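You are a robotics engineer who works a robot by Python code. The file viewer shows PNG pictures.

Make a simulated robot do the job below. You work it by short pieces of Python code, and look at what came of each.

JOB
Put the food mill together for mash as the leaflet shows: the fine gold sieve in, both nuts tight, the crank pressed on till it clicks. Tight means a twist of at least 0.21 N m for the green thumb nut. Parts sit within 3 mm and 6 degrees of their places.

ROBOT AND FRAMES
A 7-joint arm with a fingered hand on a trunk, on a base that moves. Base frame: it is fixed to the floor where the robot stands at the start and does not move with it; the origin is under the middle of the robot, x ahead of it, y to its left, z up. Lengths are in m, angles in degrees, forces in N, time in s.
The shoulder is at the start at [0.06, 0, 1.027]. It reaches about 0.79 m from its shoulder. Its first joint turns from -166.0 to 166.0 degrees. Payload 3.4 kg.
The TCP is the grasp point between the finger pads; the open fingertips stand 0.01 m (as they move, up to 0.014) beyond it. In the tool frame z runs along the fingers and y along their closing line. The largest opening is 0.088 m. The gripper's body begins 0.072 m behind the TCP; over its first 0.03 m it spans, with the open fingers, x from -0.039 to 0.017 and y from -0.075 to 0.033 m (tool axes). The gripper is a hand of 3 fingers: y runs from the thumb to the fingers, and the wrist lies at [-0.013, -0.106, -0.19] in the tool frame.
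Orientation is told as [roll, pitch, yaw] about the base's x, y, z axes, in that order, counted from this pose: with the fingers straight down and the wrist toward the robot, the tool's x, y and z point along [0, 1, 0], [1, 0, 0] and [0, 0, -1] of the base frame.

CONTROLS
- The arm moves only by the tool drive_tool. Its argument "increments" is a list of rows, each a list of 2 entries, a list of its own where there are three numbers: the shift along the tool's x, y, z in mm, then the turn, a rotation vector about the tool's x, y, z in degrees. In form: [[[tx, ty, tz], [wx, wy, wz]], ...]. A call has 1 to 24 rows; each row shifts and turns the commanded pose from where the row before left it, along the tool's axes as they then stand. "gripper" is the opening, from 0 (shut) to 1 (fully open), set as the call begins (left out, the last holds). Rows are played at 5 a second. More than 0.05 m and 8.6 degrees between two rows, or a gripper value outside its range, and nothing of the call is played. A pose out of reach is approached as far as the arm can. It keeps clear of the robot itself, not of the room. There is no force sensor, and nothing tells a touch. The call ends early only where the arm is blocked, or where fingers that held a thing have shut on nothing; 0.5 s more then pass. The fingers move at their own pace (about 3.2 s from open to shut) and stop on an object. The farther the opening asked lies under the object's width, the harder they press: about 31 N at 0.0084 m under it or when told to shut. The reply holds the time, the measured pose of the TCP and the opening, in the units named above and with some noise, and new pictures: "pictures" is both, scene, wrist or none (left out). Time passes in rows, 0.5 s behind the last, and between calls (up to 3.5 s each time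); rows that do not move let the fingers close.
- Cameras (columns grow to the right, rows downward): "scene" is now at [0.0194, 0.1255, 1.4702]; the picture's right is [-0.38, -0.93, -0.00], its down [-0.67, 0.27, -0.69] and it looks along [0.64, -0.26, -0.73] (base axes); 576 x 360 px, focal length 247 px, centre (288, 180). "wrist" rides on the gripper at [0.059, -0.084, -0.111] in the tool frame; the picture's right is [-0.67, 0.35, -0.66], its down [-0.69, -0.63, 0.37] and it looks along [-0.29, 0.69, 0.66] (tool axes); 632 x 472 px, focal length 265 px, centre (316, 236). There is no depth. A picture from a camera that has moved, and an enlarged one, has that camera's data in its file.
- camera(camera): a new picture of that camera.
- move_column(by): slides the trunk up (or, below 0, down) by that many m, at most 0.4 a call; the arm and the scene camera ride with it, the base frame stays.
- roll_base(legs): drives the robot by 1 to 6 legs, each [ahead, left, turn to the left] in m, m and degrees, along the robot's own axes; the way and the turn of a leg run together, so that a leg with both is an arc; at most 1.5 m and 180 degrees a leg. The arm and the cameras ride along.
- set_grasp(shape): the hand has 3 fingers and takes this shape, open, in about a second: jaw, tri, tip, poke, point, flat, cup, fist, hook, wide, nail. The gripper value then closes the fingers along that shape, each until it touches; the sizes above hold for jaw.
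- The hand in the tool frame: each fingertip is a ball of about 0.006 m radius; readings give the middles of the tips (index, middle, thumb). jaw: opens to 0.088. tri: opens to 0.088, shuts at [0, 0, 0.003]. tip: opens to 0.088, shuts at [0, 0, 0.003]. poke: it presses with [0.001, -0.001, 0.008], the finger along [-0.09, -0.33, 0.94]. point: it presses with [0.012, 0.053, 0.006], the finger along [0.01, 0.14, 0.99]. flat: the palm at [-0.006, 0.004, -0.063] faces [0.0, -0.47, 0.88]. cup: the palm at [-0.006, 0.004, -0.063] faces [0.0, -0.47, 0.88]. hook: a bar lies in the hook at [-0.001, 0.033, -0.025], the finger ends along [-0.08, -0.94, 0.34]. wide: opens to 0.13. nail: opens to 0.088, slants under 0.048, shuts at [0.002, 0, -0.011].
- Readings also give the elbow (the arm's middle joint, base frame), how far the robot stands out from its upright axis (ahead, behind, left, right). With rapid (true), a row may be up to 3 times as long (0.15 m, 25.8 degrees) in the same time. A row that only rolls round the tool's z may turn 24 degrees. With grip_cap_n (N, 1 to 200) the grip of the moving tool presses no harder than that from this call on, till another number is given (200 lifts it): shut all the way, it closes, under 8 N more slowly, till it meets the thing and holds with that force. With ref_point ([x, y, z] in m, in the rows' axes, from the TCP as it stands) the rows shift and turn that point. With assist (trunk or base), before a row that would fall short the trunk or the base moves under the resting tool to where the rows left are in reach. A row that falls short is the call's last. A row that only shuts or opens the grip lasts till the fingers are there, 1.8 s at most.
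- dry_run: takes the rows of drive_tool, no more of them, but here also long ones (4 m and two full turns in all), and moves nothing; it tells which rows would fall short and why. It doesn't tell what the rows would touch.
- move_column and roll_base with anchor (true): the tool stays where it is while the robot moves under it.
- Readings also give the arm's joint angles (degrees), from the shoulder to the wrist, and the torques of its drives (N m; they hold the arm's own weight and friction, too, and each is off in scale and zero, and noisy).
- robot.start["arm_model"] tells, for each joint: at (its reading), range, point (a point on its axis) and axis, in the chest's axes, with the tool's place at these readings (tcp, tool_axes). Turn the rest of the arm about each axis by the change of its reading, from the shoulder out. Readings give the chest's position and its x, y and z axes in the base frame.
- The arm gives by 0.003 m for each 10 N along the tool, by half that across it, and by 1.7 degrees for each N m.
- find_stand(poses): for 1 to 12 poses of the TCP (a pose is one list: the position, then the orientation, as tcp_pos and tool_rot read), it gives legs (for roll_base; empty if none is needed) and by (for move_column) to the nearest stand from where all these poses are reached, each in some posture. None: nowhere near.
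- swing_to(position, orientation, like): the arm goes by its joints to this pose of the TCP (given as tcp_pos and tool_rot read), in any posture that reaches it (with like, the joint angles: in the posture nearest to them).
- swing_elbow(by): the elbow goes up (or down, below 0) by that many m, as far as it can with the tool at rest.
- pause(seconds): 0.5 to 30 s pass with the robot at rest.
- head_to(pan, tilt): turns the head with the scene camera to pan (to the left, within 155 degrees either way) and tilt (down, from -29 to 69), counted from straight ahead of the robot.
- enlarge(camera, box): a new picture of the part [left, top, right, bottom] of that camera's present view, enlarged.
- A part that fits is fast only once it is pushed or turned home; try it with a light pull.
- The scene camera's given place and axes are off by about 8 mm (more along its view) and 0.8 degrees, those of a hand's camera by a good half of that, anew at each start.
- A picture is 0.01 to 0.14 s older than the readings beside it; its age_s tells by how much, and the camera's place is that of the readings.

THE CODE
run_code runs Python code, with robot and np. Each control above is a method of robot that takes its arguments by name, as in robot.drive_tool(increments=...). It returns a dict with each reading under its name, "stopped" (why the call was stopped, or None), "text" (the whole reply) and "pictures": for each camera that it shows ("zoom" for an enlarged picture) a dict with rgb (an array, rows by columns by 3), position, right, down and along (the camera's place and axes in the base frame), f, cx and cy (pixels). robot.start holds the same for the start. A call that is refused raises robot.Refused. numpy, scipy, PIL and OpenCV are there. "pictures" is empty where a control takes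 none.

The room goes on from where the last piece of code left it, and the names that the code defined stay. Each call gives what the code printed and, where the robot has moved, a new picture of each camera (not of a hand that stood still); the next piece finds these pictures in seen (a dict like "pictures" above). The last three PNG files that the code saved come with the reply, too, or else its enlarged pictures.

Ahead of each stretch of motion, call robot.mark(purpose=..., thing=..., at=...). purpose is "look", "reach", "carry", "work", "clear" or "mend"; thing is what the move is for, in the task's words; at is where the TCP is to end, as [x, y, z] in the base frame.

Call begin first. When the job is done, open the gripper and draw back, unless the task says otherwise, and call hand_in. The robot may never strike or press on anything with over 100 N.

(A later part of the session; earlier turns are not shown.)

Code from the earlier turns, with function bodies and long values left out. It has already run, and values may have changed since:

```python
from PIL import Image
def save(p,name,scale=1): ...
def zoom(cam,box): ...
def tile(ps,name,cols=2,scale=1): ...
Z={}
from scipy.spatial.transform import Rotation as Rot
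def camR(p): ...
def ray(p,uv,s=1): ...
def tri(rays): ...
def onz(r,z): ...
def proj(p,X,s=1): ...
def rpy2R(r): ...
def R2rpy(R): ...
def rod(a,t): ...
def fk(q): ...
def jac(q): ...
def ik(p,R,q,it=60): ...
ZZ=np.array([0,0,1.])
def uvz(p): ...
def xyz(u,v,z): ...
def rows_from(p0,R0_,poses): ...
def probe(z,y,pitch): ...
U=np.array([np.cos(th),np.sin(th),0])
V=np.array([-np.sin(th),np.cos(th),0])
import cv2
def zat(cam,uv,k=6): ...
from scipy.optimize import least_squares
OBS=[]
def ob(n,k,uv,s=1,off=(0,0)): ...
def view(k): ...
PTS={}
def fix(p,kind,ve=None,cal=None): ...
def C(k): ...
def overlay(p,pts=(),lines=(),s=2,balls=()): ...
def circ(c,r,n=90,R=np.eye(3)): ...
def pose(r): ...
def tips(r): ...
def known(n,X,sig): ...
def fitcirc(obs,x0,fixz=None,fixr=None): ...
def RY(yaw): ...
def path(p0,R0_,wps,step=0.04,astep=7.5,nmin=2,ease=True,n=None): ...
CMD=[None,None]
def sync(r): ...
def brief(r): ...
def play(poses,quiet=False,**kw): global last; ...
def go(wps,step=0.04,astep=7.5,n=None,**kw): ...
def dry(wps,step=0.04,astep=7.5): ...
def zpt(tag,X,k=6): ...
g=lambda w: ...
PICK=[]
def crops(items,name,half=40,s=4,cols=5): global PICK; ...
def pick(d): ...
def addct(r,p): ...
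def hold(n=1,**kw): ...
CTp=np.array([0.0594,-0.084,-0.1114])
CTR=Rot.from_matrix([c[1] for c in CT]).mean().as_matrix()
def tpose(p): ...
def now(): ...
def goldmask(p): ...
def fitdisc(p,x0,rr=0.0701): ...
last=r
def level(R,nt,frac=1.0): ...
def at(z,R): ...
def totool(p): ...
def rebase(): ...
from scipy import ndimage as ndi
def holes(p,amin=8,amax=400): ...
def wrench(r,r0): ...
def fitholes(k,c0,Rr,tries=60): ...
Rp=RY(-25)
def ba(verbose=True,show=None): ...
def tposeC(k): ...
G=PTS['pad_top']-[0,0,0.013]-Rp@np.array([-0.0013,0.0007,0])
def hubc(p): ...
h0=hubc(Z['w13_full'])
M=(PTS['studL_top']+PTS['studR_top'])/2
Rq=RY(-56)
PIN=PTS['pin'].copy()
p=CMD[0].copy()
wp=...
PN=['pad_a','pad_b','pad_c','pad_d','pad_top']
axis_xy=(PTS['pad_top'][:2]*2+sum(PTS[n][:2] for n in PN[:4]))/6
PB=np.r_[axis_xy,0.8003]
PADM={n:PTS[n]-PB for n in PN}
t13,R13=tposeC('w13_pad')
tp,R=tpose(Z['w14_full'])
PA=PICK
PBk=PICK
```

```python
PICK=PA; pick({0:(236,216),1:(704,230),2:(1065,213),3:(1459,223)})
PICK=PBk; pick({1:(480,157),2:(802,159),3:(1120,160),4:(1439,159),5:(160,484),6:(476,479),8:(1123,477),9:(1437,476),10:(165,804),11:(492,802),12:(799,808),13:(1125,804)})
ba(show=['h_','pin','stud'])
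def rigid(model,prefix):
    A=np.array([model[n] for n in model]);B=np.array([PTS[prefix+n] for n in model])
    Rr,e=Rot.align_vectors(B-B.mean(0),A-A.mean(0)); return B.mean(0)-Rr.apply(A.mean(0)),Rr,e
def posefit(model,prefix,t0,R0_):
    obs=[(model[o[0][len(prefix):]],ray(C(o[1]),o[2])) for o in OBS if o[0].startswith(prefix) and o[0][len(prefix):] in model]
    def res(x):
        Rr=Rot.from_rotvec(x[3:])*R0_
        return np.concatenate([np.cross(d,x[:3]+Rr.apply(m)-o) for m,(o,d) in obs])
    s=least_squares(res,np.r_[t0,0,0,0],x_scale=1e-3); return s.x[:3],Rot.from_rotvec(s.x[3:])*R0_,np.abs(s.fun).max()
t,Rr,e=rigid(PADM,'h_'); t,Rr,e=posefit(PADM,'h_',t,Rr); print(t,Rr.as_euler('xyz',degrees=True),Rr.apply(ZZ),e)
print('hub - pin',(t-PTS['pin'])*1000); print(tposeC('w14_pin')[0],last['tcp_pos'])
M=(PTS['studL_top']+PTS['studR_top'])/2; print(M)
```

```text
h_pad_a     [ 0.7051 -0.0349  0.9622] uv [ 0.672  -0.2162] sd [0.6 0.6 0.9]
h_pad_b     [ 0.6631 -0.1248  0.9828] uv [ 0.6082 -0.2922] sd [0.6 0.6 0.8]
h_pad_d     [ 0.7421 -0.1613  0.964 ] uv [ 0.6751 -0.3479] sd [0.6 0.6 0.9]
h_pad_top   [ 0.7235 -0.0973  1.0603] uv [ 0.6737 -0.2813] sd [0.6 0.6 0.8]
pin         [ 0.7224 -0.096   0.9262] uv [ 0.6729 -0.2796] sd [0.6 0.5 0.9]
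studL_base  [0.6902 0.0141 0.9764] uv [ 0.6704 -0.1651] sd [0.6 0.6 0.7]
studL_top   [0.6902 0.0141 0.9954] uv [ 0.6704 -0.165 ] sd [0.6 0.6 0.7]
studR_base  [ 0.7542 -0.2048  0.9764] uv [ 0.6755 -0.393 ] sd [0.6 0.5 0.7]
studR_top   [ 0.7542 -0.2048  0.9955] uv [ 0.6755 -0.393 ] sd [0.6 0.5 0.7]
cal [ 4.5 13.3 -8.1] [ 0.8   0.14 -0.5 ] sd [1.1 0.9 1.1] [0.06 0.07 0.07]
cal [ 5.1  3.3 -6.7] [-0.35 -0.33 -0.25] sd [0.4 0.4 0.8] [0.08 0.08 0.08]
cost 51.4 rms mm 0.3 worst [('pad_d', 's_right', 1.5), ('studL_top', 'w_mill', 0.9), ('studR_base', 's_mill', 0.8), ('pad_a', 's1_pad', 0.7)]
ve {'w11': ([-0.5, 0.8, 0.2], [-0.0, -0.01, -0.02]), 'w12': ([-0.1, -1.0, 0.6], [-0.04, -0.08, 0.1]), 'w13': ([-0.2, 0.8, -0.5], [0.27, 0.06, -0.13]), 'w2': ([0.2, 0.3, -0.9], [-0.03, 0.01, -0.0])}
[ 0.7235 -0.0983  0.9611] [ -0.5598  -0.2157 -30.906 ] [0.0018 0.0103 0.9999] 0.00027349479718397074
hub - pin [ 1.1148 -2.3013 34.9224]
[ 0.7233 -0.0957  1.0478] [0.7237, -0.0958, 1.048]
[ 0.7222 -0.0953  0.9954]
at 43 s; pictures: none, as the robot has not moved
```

```python
def gray(p): return cv2.cvtColor(np.asarray(p['rgb']).astype(np.uint8),cv2.COLOR_RGB2GRAY).astype(np.float32)
def track(n0,k0,n1,k1,half=14,srch=14,add=True):
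    uv0=np.array([o[2] for o in OBS if o[0]==n0 and o[1]==k0][-1]); uv1=proj(C(k1),PTS[n1])
    T_=cv2.getRectSubPix(gray(Z[k0]),(2*half+1,)*2,tuple(map(float,uv0-0.5))); S_=cv2.getRectSubPix(gray(Z[k1]),(2*(half+srch)+1,)*2,tuple(map(float,uv1-0.5)))
    cc=cv2.matchTemplate(S_,T_,cv2.TM_CCOEFF_NORMED); y,x=np.unravel_index(cc.argmax(),cc.shape); d=np.array([x,y],float)
    if 0<x<cc.shape[1]-1 and 0<y<cc.shape[0]-1:
        d+= [0.5*(cc[y,x-1]-cc[y,x+1])/(cc[y,x-1]-2*cc[y,x]+cc[y,x+1]),0.5*(cc[y-1,x]-cc[y+1,x])/(cc[y-1,x]-2*cc[y,x]+cc[y+1,x])]
    uv=uv1+d-srch
    if add and cc.max()>0.75: ob(n1,k1,uv)
    print(n1,k1,np.round(uv-uv1,1),round(float(cc.max()),2)); return uv
t14,R14=tposeC('w14_pin'); CMD[0],CMD[1]=t14.copy(),R14.copy()
hub_t=R14.T@(t-t14); ax_t=R14.T@Rr.apply(ZZ); Rq=level(R14,ax_t); PIN=PTS['pin'].copy()
padt={n:R14.T@(t+Rr.apply(PADM[n])-t14) for n in PN}
def pat(dz): return PIN+[0,0,dz]-Rq@hub_t
play([(pat(dz),Rq) for dz in(0.028,0.016,0.008,0.004)]); tp,R=now()
for n in PN: PTS['i_'+n]=tp+R@padt[n]
zpt('s15_mill',M-[0,0,0.015]); zpt('w15_pin',PIN); zpt('w15_sl',PTS['studL_top']); Z['w15_pad']=zoom('wrist',[120,205,387,405]); zpt('w15_sr',PTS['studR_top'])
for n in('studL_top','studR_top'): track(n,'s14_mill',n,'s15_mill')
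for n in('pad_a','pad_b','pad_d','pad_top'): track('h_'+n,'s14_mill','i_'+n,'s15_mill',half=8,add=False)
crops([('i_'+n,'s15_mill') for n in PN]+[('i_'+n,'w15_pad') for n in PN[:4]],'a.png'); PA=PICK
crops([('studL_top','w15_sl'),('studR_top','w15_sr')],'b.png',half=100,s=2,cols=2); PBk=PICK
Image.fromarray(overlay(C('w15_pin'),s=1.5,lines=[circ(PIN-[0,0,0.02],0.006,40),circ(PIN,0.006,40)])).save('c.png')
```

```text
t 44.6 stopped None tcp [0.7218, -0.0935, 1.0156] rot [0.5, 0.4, -56.0] gap 0.0041 err mm [-0.2  0.8 -1.3] deg [ 0.19 -0.02 -0.12]
   q [-90.1, 61.7, -86.7, 102.1, 28.0, 66.3, 72.0] tq [-0.01, -8.06, -6.3, -2.54, -0.55, -0.2, 0.12] tips [[0.0049, 0.0094, 0.0028], [-0.0083, 0.0068, 0.0033], [0.0003, -0.0085, 0.0031]] chest [0.3166, -0.3239, 1.1153]
cam-derived tcp [ 0.7221 -0.0929  1.0155] uv [ 0.6735 -0.2766] rpy [  0.45   0.5  -55.93] err [ 0.1  1.4 -1.4] [ 0.24  0.07 -0.06]
studL_top s15_mill [ 0.4 -0.3] 0.93
studR_top s15_mill [ 0.  -0.3] 0.97
i_pad_a s15_mill [ 2.6 -0.6] 0.66
i_pad_b s15_mill [ 0.4 -0.3] 0.79
i_pad_d s15_mill [ 3.  -1.5] 0.96
i_pad_top s15_mill [ 1.7 -0.7] 0.96
at 45 s; pictures: scene, wrist, a.png, b.png, c.png
```

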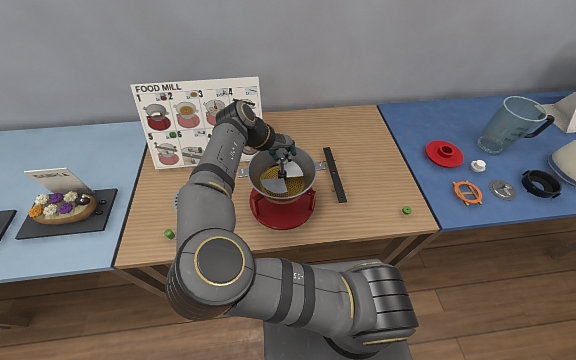

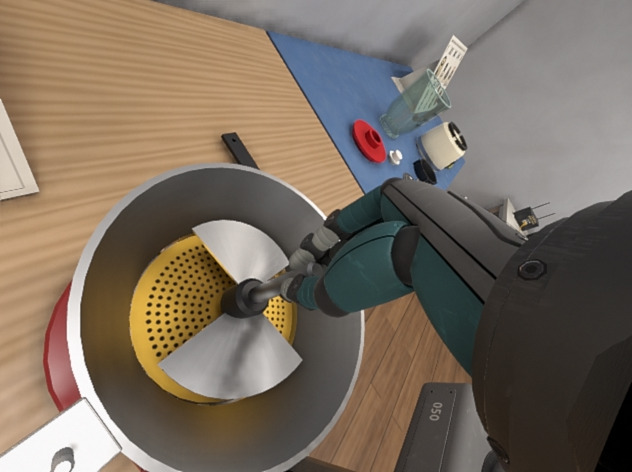

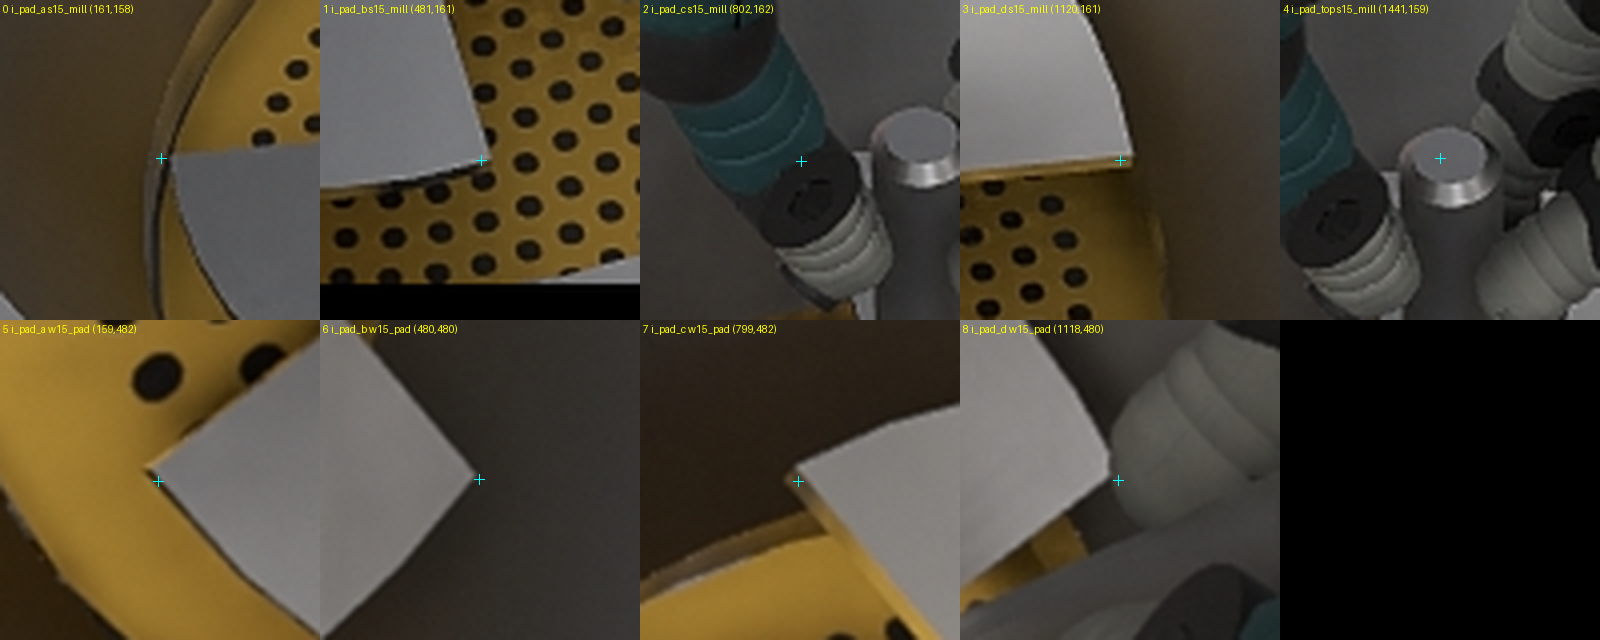

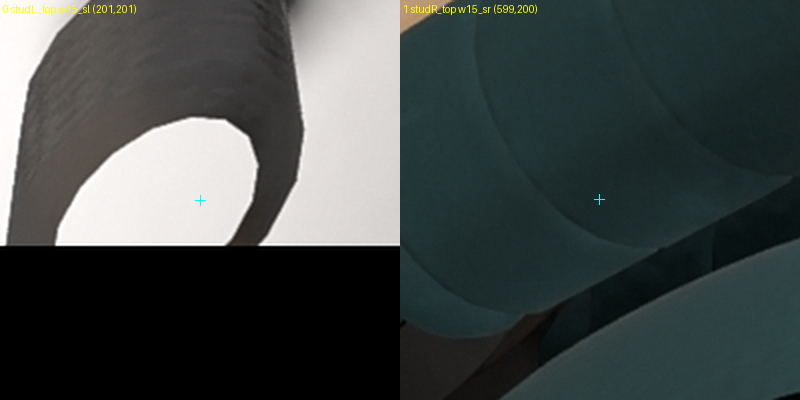

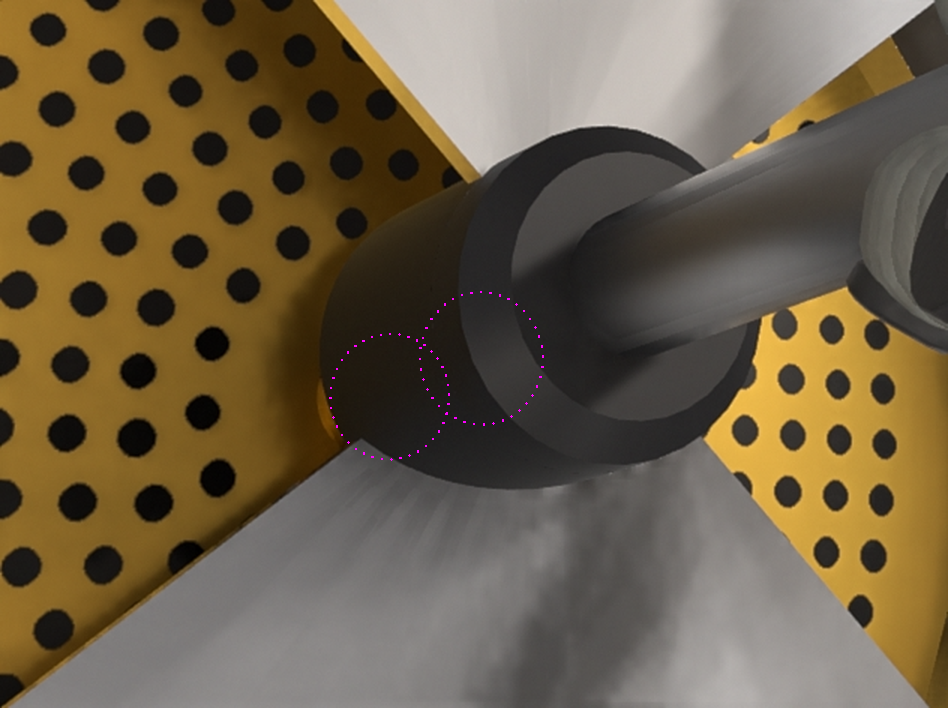

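```python
PICK=PA; pick({0:(170,155),1:(491,156),3:(1132,154),4:(1448,156),5:(150,468),6:(476,475),7:(794,467),8:(1114,472)})
PICK=PBk; pick({0:(157,212)})
ba(show=['i_','pin'])
t,Rr,e=rigid(PADM,'i_'); t,Rr,e=posefit(PADM,'i_',t,Rr); print(t,Rr.as_euler('xyz',degrees=True),Rr.apply(ZZ),e)
d=PTS['pin']-t; print('pin - hub',d*1000); print(tposeC('w15_pin')[0],last['tcp_pos'])
```

```text
i_pad_a     [ 0.7047 -0.0316  0.9309] uv [ 0.6725 -0.213 ] sd [0.6 0.6 1. ]
i_pad_b     [ 0.6627 -0.1218  0.95  ] uv [ 0.6086 -0.2891] sd [0.6 0.6 0.9]
i_pad_d     [ 0.7419 -0.1584  0.9309] uv [ 0.6756 -0.345 ] sd [0.7 0.6 1. ]
pin         [ 0.7225 -0.0959  0.926 ] uv [ 0.6731 -0.2796] sd [0.5 0.5 0.9]
cal [ 4.4 13.3 -8.1] [ 0.8   0.14 -0.5 ] sd [1.  0.9 1.1] [0.06 0.07 0.07]
cal [ 5.1  3.3 -6.6] [-0.34 -0.33 -0.25] sd [0.4 0.4 0.7] [0.08 0.08 0.08]
cost 52.1 rms mm 0.28 worst [('pad_d', 's_right', 1.5), ('studL_top', 'w_mill', 0.9), ('studR_base', 's_mill', 0.8), ('pad_b', 's_right', 0.7)]
ve {'w11': ([-0.6, 0.7, 0.3], [-0.0, -0.02, -0.01]), 'w12': ([-0.2, -1.0, 0.6], [-0.04, -0.08, 0.1]), 'w13': ([-0.2, 0.8, -0.5], [0.27, 0.05, -0.12]), 'w14': ([-0.8, -0.6, -0.2], [-0.06, -0.06, 0.02]), 'w15': ([0.7, -0.1, 0.1], [0.04, 0.03, -0.03]), 'w2': ([0.2, 0.3, -0.9], [-0.04, 0.01, 0.0])}
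[ 0.7232 -0.0951  0.9289] [  0.1812  -0.2022 -30.9642] [-0.0047 -0.0009  1.    ] 0.00043280495104873473
pin - hub [-0.757  -0.81   -2.8679]
[ 0.7221 -0.0935  1.0161] [0.7218, -0.0935, 1.0156]
at 45 s; pictures: none, as the robot has not moved
```

```python
p=CMD[0]+[d[0],d[1],0]; R=CMD[1]
play([(p-[0,0,dz],R) for dz in(0.0005,0.002,0.005,0.009,0.014,0.019,0.022)]); tp,R=now()
zpt('s16_mill',M-[0,0,0.03]); Z['w16_pad']=zoom('wrist',[120,205,387,405])
for n in PN: PTS['j_'+n]=PTS['pin']-[0,0,0.02]+Rot.from_euler('z',-31,degrees=True).apply(PADM[n])
tile([overlay(C(k),s=1.3,pts=[PTS['j_'+n] for n in PN]) for k in('s16_mill','w16_pad')],'a.png')
```

```text
t 46.4 stopped None tcp [0.7203, -0.0941, 0.9929] rot [0.4, 0.4, -56.0] gap 0.0039 err mm [-1.  1. -2.] deg [ 0.13  0.06 -0.12]
   q [-90.0, 63.1, -84.3, 103.8, 29.5, 63.6, 72.9] tq [0.06, -7.77, -6.27, -1.98, -0.44, -0.28, 0.1] tips [[0.0049, 0.0094, 0.0028], [-0.0104, 0.0081, 0.003], [-0.0009, -0.0086, 0.0034]] chest [0.3166, -0.3238, 1.1153]
cam-derived tcp [ 0.7195 -0.0919  0.9937] uv [ 0.6712 -0.275 ] rpy [  0.42   0.56 -55.88] err [-1.8  3.2 -1.2] [ 0.27  0.13 -0.  ]
at 46 s; pictures: scene, wrist, a.png
```

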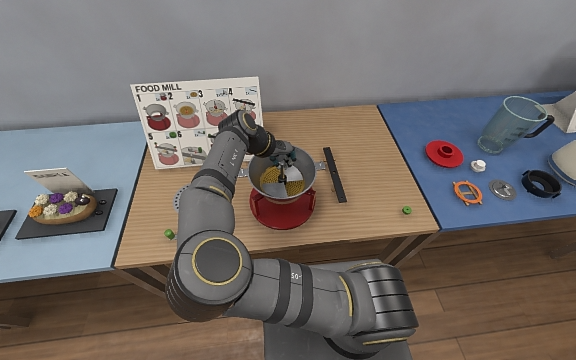

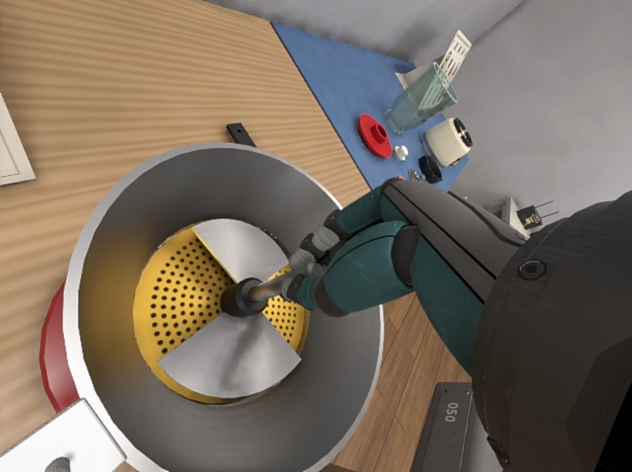

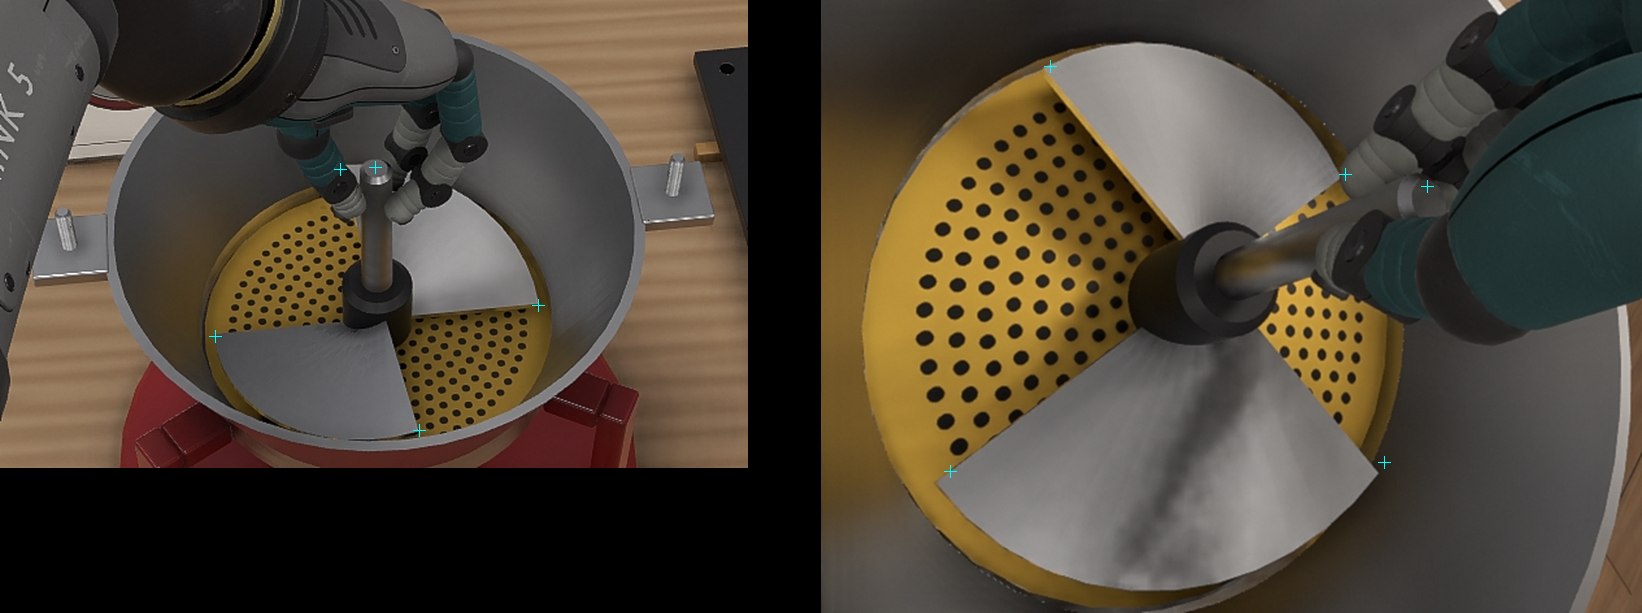

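```python
# bar corners seen earlier: far-left, far-right, near-left, near-right
for n,uv in dict(bar_fl=(1085,34),bar_fr=(1144,28),bar_nl=(1226,516),bar_nr=(1296,508)).items(): ob(n,'s1_bar',uv,1.5,(864,0))
for n,uv in dict(bar_fl=(493,500),bar_fr=(534,538),bar_nl=(102,861),bar_nr=(166,907)).items(): ob(n,'w1_bar',uv,1,(0,472))
for n in('bar_fl','bar_fr','bar_nl','bar_nr'):
    PTS[n]=tri([ray(C(o[1]),o[2]) for o in OBS if o[0]==n])[0]; print(n,uvz(PTS[n]))
bd=PTS['bar_far']-PTS['bar_near']; byaw=np.degrees(np.arctan2(bd[1],bd[0])); print(byaw)
Rb=RY(byaw+90); G=PTS['bar_mid']+[0,0,-0.0006]-Rb@np.array([-0.0013,0,0])
tp,R=pose(last); CMD[0],CMD[1]=tp.copy(),R.copy()
wp=[(tp+[0,0,0.04],R),(xyz(0.70,-0.36,1.07),RY(-10)),(xyz(0.75,-0.48,1.02),RY(60)),(G+[0,0,0.045],Rb)]
ps=path(tp,R,wp,step=0.04,astep=8.0); print(len(ps))
r=robot.dry_run(increments=rows_from(tp,R,ps[1::2]+[ps[-1],(G,Rb)])); print(r['text'])
```

```text
bar_fl [ 0.892  -0.4624  0.8164]
bar_fr [ 0.8929 -0.4896  0.8164]
bar_nl [ 0.6393 -0.4719  0.8129]
bar_nr [ 0.6398 -0.4994  0.8137]
17.092923893444816
24
every row is in reach
fingertips at the last pose, as now bent (base frame): [[0.855, -0.259, 0.813], [0.87, -0.256, 0.813], [0.865, -0.274, 0.813]]
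at 46 s; pictures: scene, wrist
```

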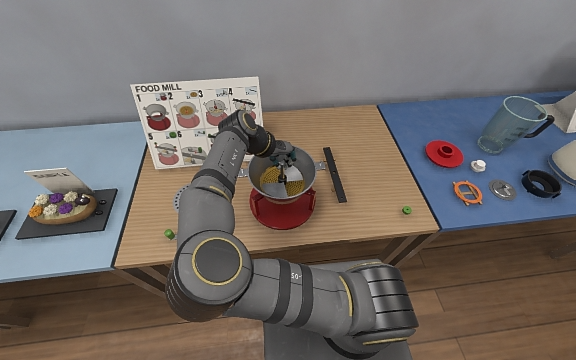

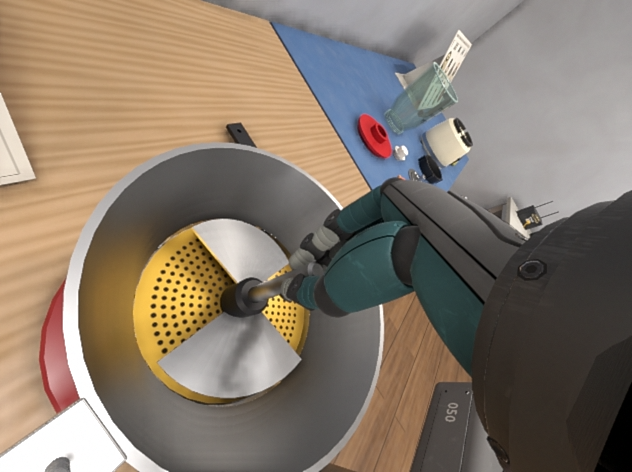

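```python
robot.mark(purpose='clear',thing='paddle',at=(tp+[0,0,0.04]).tolist())
play([(tp,R)]*4+[(tp+[0,0,dz],R) for dz in(0.004,0.015,0.04)],gripper=g(0.046))
robot.mark(purpose='reach',thing='black bar',at=G.tolist())
r=go(wp[1:],astep=8.0); print(uvz(r['elbow'])); now()
PTS['shaft']=PTS['pin']+[0,0,0.079]
zpt('s17_mill',M-[0,0,0.03]);zpt('s17_left',(PTS['hub']+PTS['nut1'])/2+0.03*V)
for n in('bar_far','bar_mid','bar_near'): zpt('w17_'+n,PTS[n])
crops([(n,'s17_mill') for n in('studL_top','studR_top','shaft','j_pad_a','j_pad_b','j_pad_c','j_pad_d')]+[('nut1','s17_left'),('hub','s17_left')],'a.png'); PA=PICK
tile([overlay(C('w17_'+n),s=1,pts=[PTS[m] for m in PTS if m.startswith('bar_')]) for n in('bar_far','bar_mid','bar_near')],'b.png',2)
```

```text
t 49.5 stopped None tcp [0.7198, -0.0936, 1.0343] rot [0.6, 0.5, -55.9] gap 0.0456 err mm [-0.5  0.5  1.4] deg [ 0.19 -0.11  0.1 ]
   q [-91.0, 59.9, -88.7, 101.4, 26.2, 68.0, 71.6] tq [0.03, -7.81, -6.09, -2.53, -0.46, -0.12, 0.06] tips [[0.0049, 0.0283, 0.0027], [-0.0102, 0.0295, 0.0045], [0.0003, -0.03, 0.0029]] chest [0.3164, -0.3239, 1.1153]
t 54.6 stopped None tcp [0.8603, -0.2673, 0.8607] rot [0.1, -0.2, 107.1] gap 0.0456 err mm [-1.9 -0.9  0. ] deg [0.16 0.15 0.01]
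   q [7.9, 69.3, -26.3, 56.1, 58.3, 84.6, -134.6] tq [0.2, -12.96, -2.23, -3.8, 0.24, 0.38, 0.1] tips [[0.0051, 0.0293, 0.0042], [-0.0102, 0.0295, 0.0045], [0.0003, -0.03, 0.0029]] chest [0.3163, -0.3244, 1.1152]
[ 0.5332 -0.4464  1.1811]
cam-derived tcp [ 0.8608 -0.2674  0.8597] uv [ 0.7622 -0.481 ] rpy [  0.02  -0.14 107.15] err [-1.4 -0.9 -1. ] [0.13 0.06 0.06]
at 55 s; pictures: scene, wrist, a.png, b.png
```

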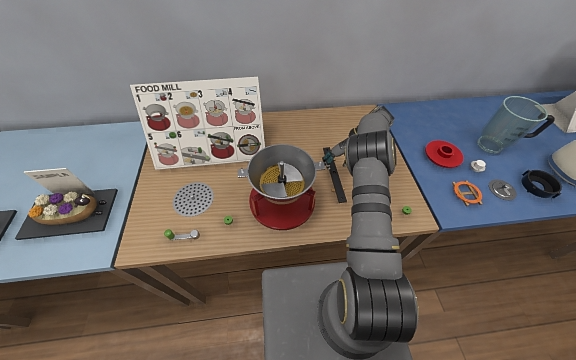

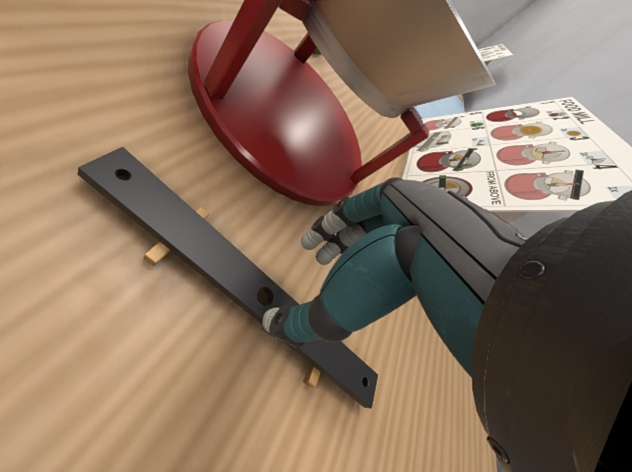

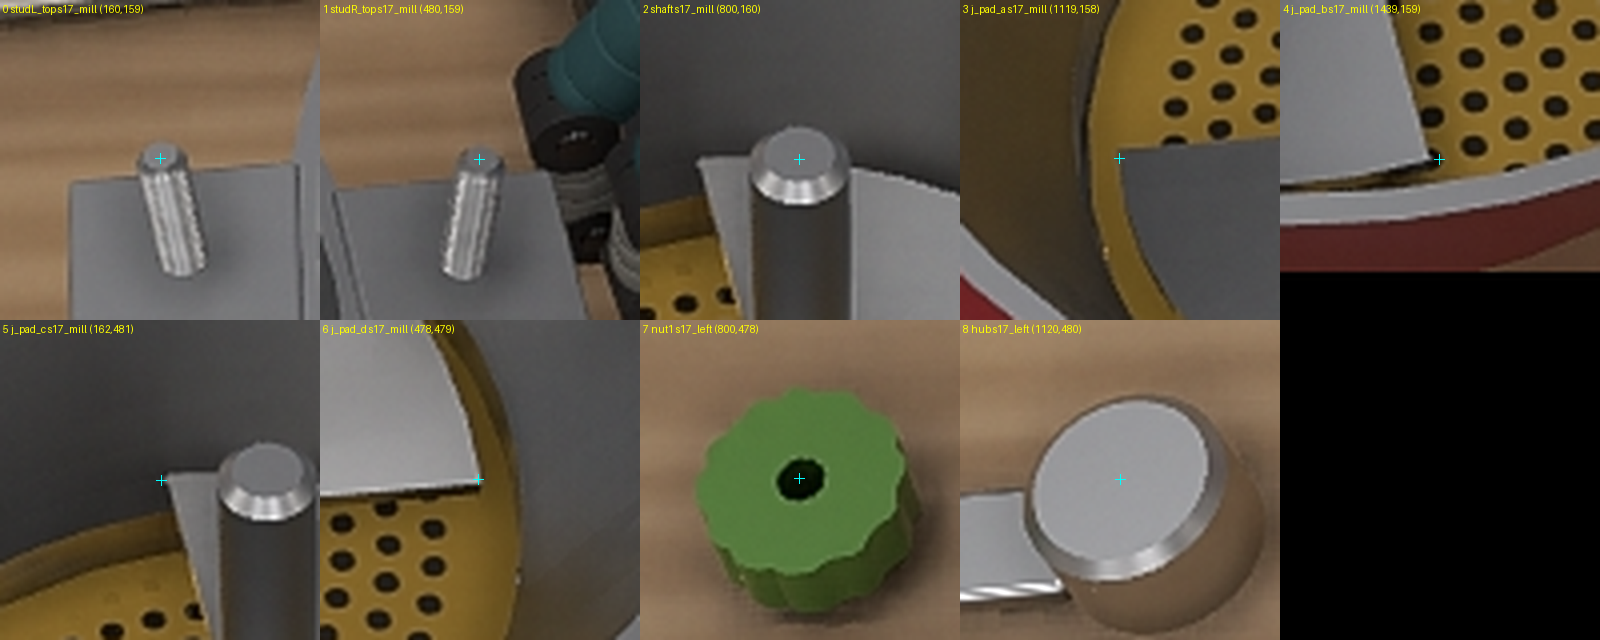

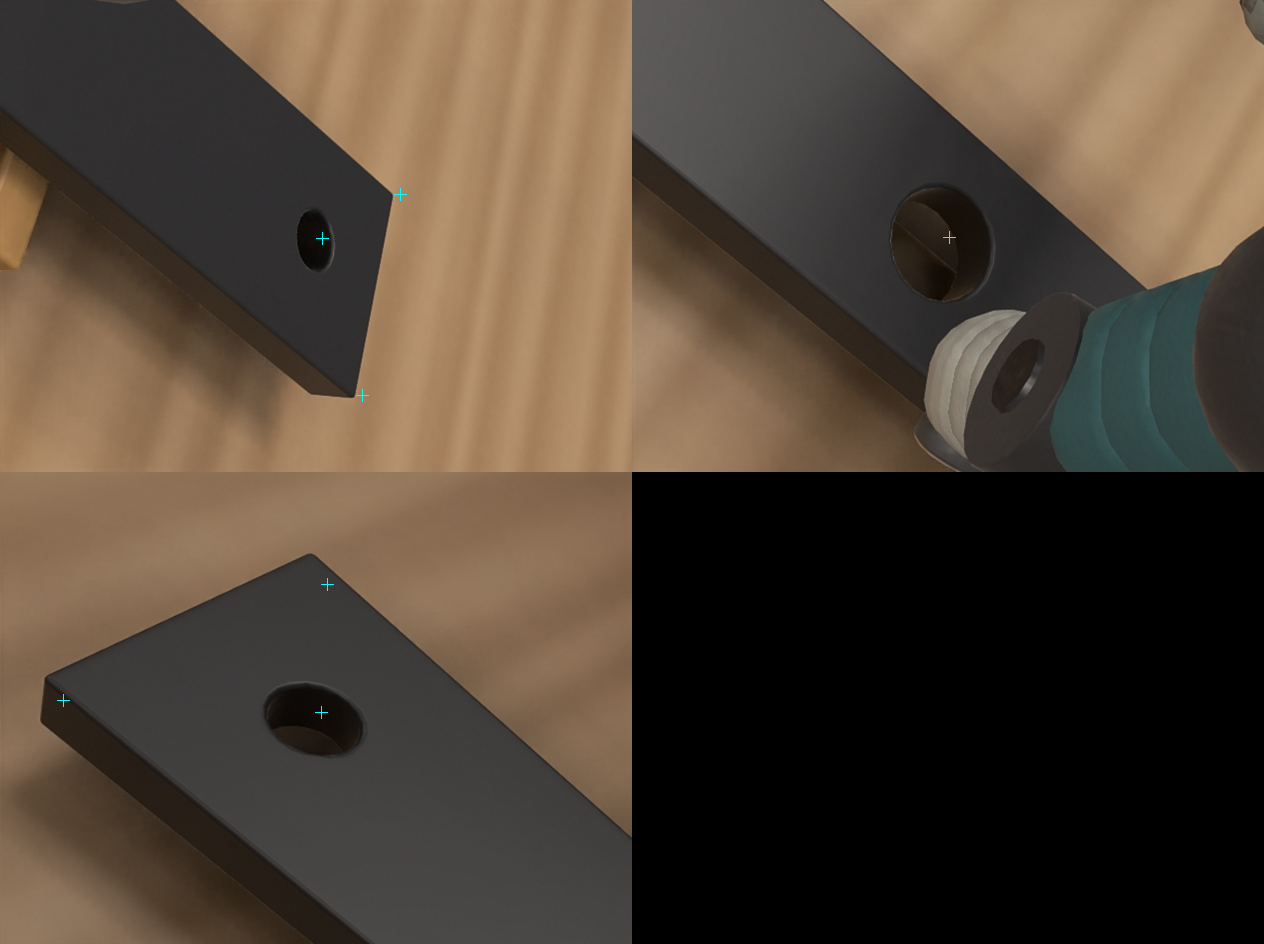

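```python
PICK=PA; pick({0:(161,157),1:(480,158),2:(800,153),7:(800,479),8:(1121,481)})
OBS[:]=[o for o in OBS if o[0] not in('bar_nl','bar_nr','bar_fl','bar_fr') and not(o[0].startswith('pad_') and o[0]!='pad_top' and o[1]=='s_right')]
ob('bar_far','w17_bar_far',(316,240));ob('bar_mid','w17_bar_mid',(942.5,243.5),1,(632,0));ob('bar_near','w17_bar_near',(314.5,720),1,(0,472))
ba(show=['bar','stud','pin'])
zb=PTS['bar_mid'][2]
bd=PTS['bar_near']-PTS['bar_far']; bx=bd/np.linalg.norm(bd); by=np.cross(ZZ,bx); BR=np.array([bx,by,ZZ]).T
for k,off,uvs in [('w17_bar_far',(0,0),[(393,194),(356,398)]),('w17_bar_near',(0,472),[(311,552),(44,677),(264,712),(366,728)]),('w17_bar_mid',(632,0),[(891,240),(994,247)])]:
    print(k,[np.round(1000*BR.T@(onz(ray(C(k),(u-off[0],v-off[1])),zb)-PTS['bar_mid']),1) for u,v in uvs])
c0=onz(ray(C('w17_bar_near'),(44,677-472)),zb)
for dz in(0.006,0.007,0.008,0.009): print(dz,proj(C('w17_bar_near'),c0-[0,0,dz])+[0,472])
t17,R17=tposeC('w17_bar_mid'); print(t17,R2rpy(R17)); CMD[0],CMD[1]=t17.copy(),R17.copy()
byaw=np.degrees(np.arctan2(-bd[1],-bd[0])); Rb=RY(byaw+90); G=PTS['bar_mid']+[0,0,-0.0008]-Rb@np.array([-0.0012,0,0]); print(G)
play([(G+[0,0,dz],Rb) for dz in(0.034,0.018,0.006,0)]); 
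zpt('w18_mid',PTS['bar_mid'],4); zpt('s18_mid',PTS['bar_mid'])
tile([overlay(C(k),s=1.3,pts=[PTS['bar_mid']]+tips(last)) for k in('w18_mid','s18_mid')],'a.png')
```

```text
bar_far     [ 0.9724 -0.2327  0.8159] uv [ 0.879  -0.4764] sd [0.6 0.5 0.8]
bar_mid     [ 0.8636 -0.2662  0.8159] uv [ 0.7653 -0.4807] sd [0.5 0.5 0.8]
bar_near    [ 0.7546 -0.2997  0.8159] uv [ 0.6514 -0.4848] sd [0.5 0.5 0.8]
pin         [ 0.7226 -0.0959  0.9258] uv [ 0.6731 -0.2797] sd [0.5 0.5 0.8]
studL_base  [0.6904 0.0141 0.976 ] uv [ 0.6706 -0.1651] sd [0.5 0.5 0.7]
studL_top   [0.6904 0.0141 0.9951] uv [ 0.6706 -0.165 ] sd [0.5 0.5 0.6]
studR_base  [ 0.7544 -0.2048  0.976 ] uv [ 0.6757 -0.3931] sd [0.5 0.4 0.7]
studR_top   [ 0.7544 -0.2048  0.9951] uv [ 0.6757 -0.3931] sd [0.4 0.4 0.6]
cal [ 4.4 13.4 -8. ] [ 0.8   0.15 -0.5 ] sd [1.  0.9 1.1] [0.06 0.06 0.07]
cal [ 5.1  3.2 -6.5] [-0.36 -0.32 -0.26] sd [0.4 0.4 0.6] [0.08 0.08 0.07]
cost 50.4 rms mm 0.25 worst [('studL_top', 'w_mill', 0.9), ('studR_base', 's_mill', 0.8), ('studR_base', 's1_mill', 0.6), ('pad_c', 's1_pad', 0.6)]
ve {'w11': ([-0.6, 0.8, 0.4], [0.0, -0.02, -0.02]), 'w12': ([-0.2, -1.0, 0.7], [-0.04, -0.08, 0.09]), 'w13': ([-0.2, 0.8, -0.4], [0.27, 0.05, -0.13]), 'w14': ([-0.9, -0.6, -0.2], [-0.05, -0.07, 0.01]), 'w2': ([0.2, 0.3, -0.9], [-0.02, 0.01, -0.01])}
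w17_bar_far [array([-127.2,  -13.7,    0. ]), array([-127.6,   13.7,    0. ])]
w17_bar_near [array([127.9, -13.8,   0. ]), array([127.8,  13.8,   0. ]), array([116.8,   2.7,   0. ]), array([111.1,  -3. ,   0. ])]
w17_bar_mid [array([5.6, 3.9, 0. ]), array([-5.9, -4. ,  0. ])]
0.006 [ 40.2002 712.2423]
0.007 [ 39.5872 717.9272]
0.008 [ 38.9798 723.5602]
0.009 [ 38.378 729.142]
[ 0.8608 -0.2672  0.8604] [  0.0146  -0.1698 107.0903]
[ 0.8625 -0.2666  0.8151]
t 56.6 stopped None tcp [0.8636, -0.2649, 0.8144] rot [-0.3, 0.2, 107.1] gap 0.0456 err mm [ 1.1  1.7 -0.7] deg [-0.1  -0.35 -0.01]
   q [8.4, 77.1, -26.8, 50.6, 61.1, 82.0, -135.5] tq [-0.16, -13.28, -2.09, -3.17, 0.28, 0.25, 0.08] tips [[0.0051, 0.0293, 0.0042], [-0.0102, 0.0295, 0.0045], [0.0003, -0.03, 0.0029]] chest [0.3163, -0.3243, 1.1155]
at 57 s; pictures: scene, wrist, a.png
```

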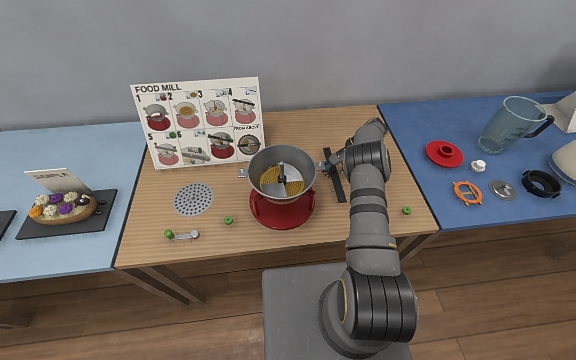

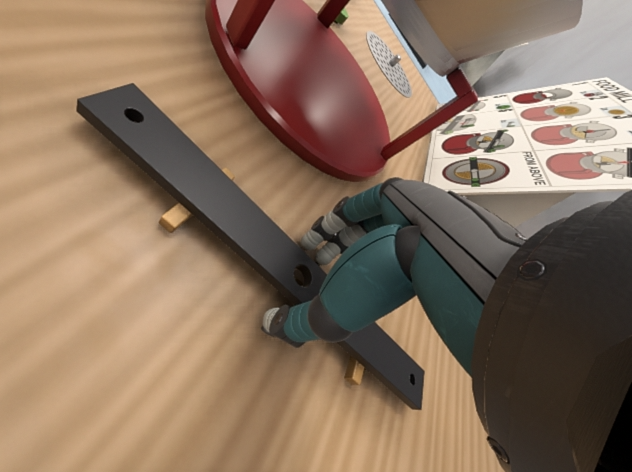

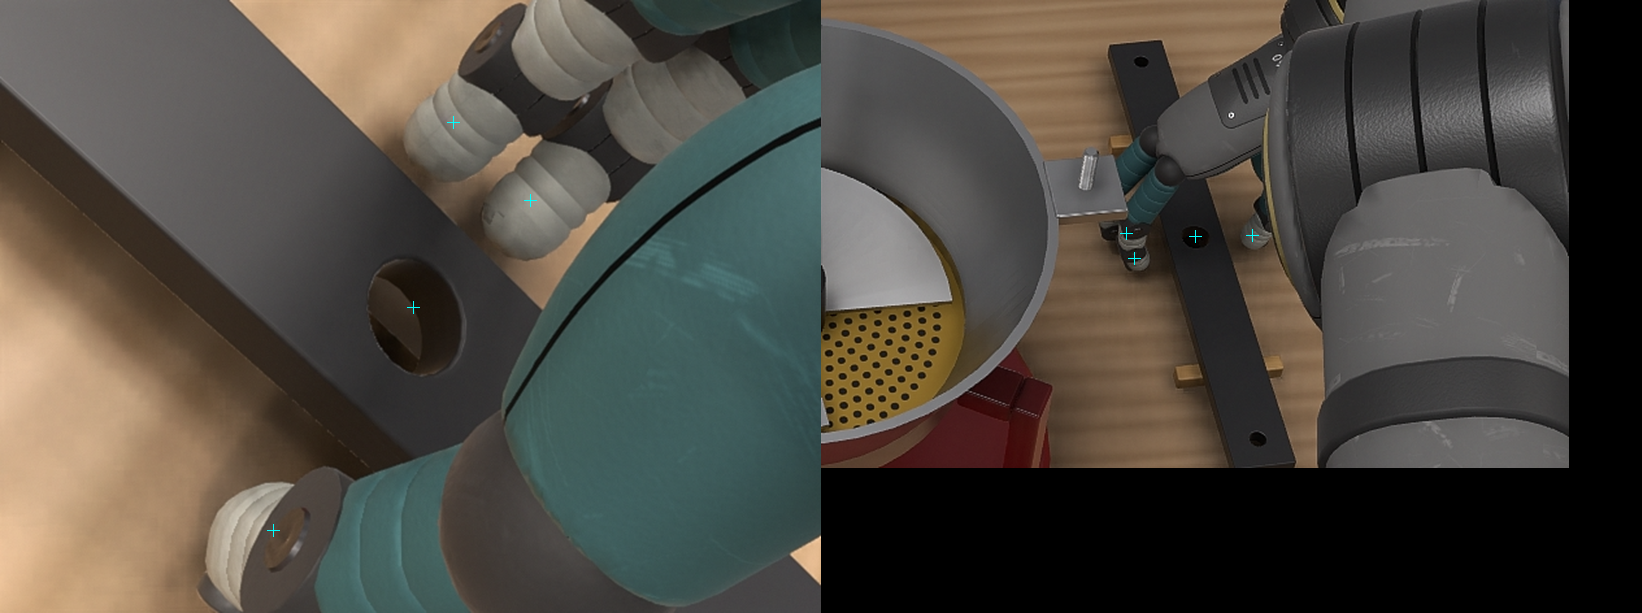

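```python
def CTool(k):
    p=dict(Z[k]) if isinstance(k,str) else dict(k); p['position']=CTp.copy(); p['right'],p['down'],p['along']=CTR.T; return fix(p,'w')
def seg(a,b,n):
    a,b=np.array(a,float),np.array(b,float); t=np.linspace(0.04,0.96,n)[:,None]; return a+(b-a)*t,np.tile((b-a)/np.linalg.norm(b-a),(n,1))
def arcm(c,r,n,a0=0,a1=360):
    t=np.radians(np.linspace(a0,a1,n,endpoint=False)); return np.array(c)+r*np.c_[np.cos(t),np.sin(t),0*t],np.c_[-np.sin(t),np.cos(t),0*t]
def cat(*ms): return np.vstack([m[0] for m in ms]),np.vstack([m[1] for m in ms])
def edgefit(items,t0,R0_,sched=(20,10,5,3),free=(1,1,1,1,1,1),gmin=2.0,prior=None):
    # items: list of (calibrated picture, (points,tangents))
    t=np.array(t0,float);R=np.array(R0_); free=np.array(free,bool)
    ims=[ndi.gaussian_filter(np.asarray(p['rgb']).astype(float),(1,1,0)) for p,_ in items]
    for w in sched:
        data=[]
        for (p,(P,T)),im in zip(items,ims):
            X=t+P@R.T; uv=proj(p,X); tg=proj(p,X+1e-4*T@R.T)-uv; tg/=np.linalg.norm(tg,axis=1)[:,None]; nn=np.c_[-tg[:,1],tg[:,0]]
            H,W=im.shape[:2]; ok=(uv[:,0]>3)&(uv[:,0]<W-3)&(uv[:,1]>3)&(uv[:,1]<H-3)
            ss=np.arange(-w,w+.01,0.25); S=uv[:,None]+nn[:,None]*ss[None,:,None]-0.5
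            val=np.stack([ndi.map_coordinates(im[...,c],[S[...,1],S[...,0]],order=1,mode='nearest') for c in range(3)],-1)
            gr=np.linalg.norm(ndi.gaussian_filter1d(val,2,axis=1,order=1),axis=2)*4
            gw=gr*np.exp(-0.5*(ss/(0.9*w))**2); i=gw.argmax(1); ok&=(gr[np.arange(len(i)),i]>gmin)&(i>0)&(i<len(ss)-1)
            data.append((p,P[ok],(uv+nn*ss[i][:,None])[ok],nn[ok]))
        def res(y):
            x=np.zeros(6);x[free]=y; RR=Rot.from_rotvec(x[3:]).as_matrix()@R
            r=[((proj(p,t+x[:3]+P@RR.T)-q)*nn).sum(1) for p,P,q,nn in data]
            return np.concatenate(r)
        s=least_squares(res,np.zeros(free.sum()),loss='cauchy',f_scale=max(0.7,w/5),x_scale=1e-3)
        x=np.zeros(6);x[free]=s.x; t=t+x[:3];R=Rot.from_rotvec(x[3:]).as_matrix()@R
    return t,R,(len(s.fun),round(float(np.median(np.abs(s.fun))),2))
L_,W_=0.1277,0.01375
# bar frame: x along the bar, z up, origin top of the middle hole; the wrist camera sees the +y side face
BARW=cat(seg([-L_,-W_,0],[-0.045,-W_,0],30),seg([0.015,-W_,0],[L_,-W_,0],50),seg([-L_,W_,-0.008],[-0.045,W_,-0.008],30),seg([0.015,W_,-0.008],[L_,W_,-0.008],50),seg([L_,-W_,0],[L_,W_,0],25),seg([-L_,-W_,0],[-L_,W_,0],25),arcm([0.114,0,0],0.0039,30),arcm([-0.114,0,0],0.0039,30),arcm([0,0,0],0.0069,30))
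def barpics(tag):
    for nme,uv in dict(a=(122,118),b=(290,265),c=(400,375)).items(): Z[f'{tag}_{nme}']=zat('wrist',uv,5)
    return [f'{tag}_{n}' for n in 'abc']
ks=barpics('w18'); tp,R=pose(last)
bt,bR,q=edgefit([(CTool(k),BARW) for k in ks],R.T@(PTS['bar_mid']-tp),R.T@BR,sched=(25,15,8,4,3)); print(bt,'\n',bR,q)
tile([overlay(CTool(k),s=1,lines=[bt+BARW[0]@bR.T]) for k in ks],'a.png',3)
```

```text
[ 0.0007  0.0006 -0.0017] 
 [[ 1.     -0.0007 -0.0057]
 [-0.0007 -1.      0.0017]
 [-0.0057 -0.0017 -1.    ]] (233, 0.5)
at 57 s; pictures: a.png
```

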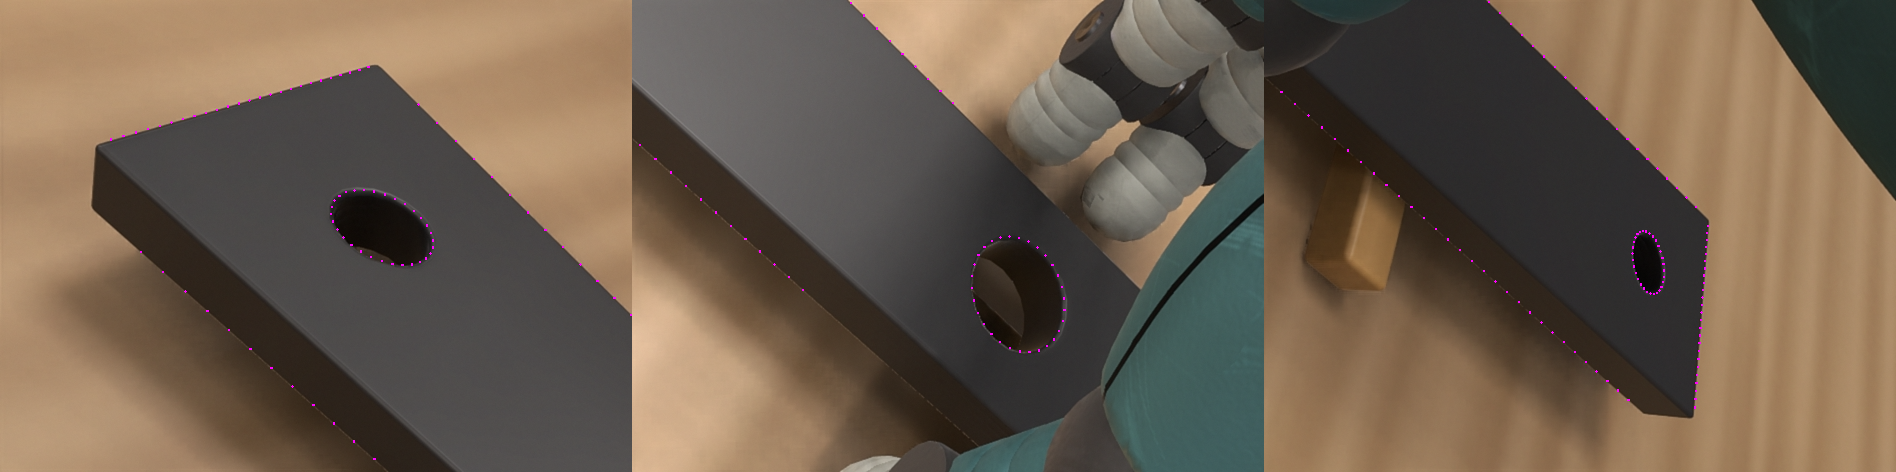

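```python
p=CMD[0]+CMD[1]@np.array([0.0018,0.0004,-0.0011]); R=CMD[1]
play([(p,R)]*7,gripper=0,grip_cap_n=11)
robot.mark(purpose='carry',thing='black bar',at=[float(M[0]),float(M[1]),0.984])
play([(p+[0,0,dz],R) for dz in(0.002,0.007,0.015,0.025)])
ks=barpics('w19'); bt,bR,q=edgefit([(CTool(k),BARW) for k in ks],np.array([-0.001,0,-0.0005]),bR,sched=(40,25,15,8,4,3)); print(bt,'\n',bR,q)
tile([overlay(CTool(k),s=1,lines=[bt+BARW[0]@bR.T]) for k in ks],'a.png',3)
```

```text
t 58.1 stopped None tcp [0.8631, -0.2658, 0.816] rot [-0.3, 0.2, 107.1] gap 0.0212 err mm [ 2.5  0.9 -0.2] deg [-0.1  -0.35 -0.01]
   q [8.2, 76.3, -26.8, 51.9, 60.9, 81.8, -135.9] tq [0.07, -13.29, -2.13, -3.46, 0.31, 0.34, 0.06] tips [[0.0044, 0.0149, 0.0045], [-0.0102, 0.0152, 0.0038], [-0.0001, -0.0213, 0.0038]] chest [0.3163, -0.3244, 1.1155]
t 59.5 stopped None tcp [0.8632, -0.2656, 0.8403] rot [-0.3, 0.2, 107.1] gap 0.02 err mm [ 2.6  1.1 -0.9] deg [-0.1  -0.35 -0.01]
   q [7.5, 72.3, -27.0, 54.6, 59.9, 83.1, -135.3] tq [0.24, -13.13, -2.12, -3.92, 0.34, 0.42, 0.1] tips [[0.006, 0.0151, 0.0042], [-0.0089, 0.0149, 0.004], [-0.0001, -0.0213, 0.0038]] chest [0.3163, -0.3244, 1.1155]
[-0.001  -0.0029  0.0002] 
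 [[ 0.9999 -0.0129  0.0027]
 [-0.0129 -0.9999  0.    ]
 [ 0.0027 -0.0001 -1.    ]] (238, 0.26)
at 59 s; pictures: scene, wrist, a.png
```

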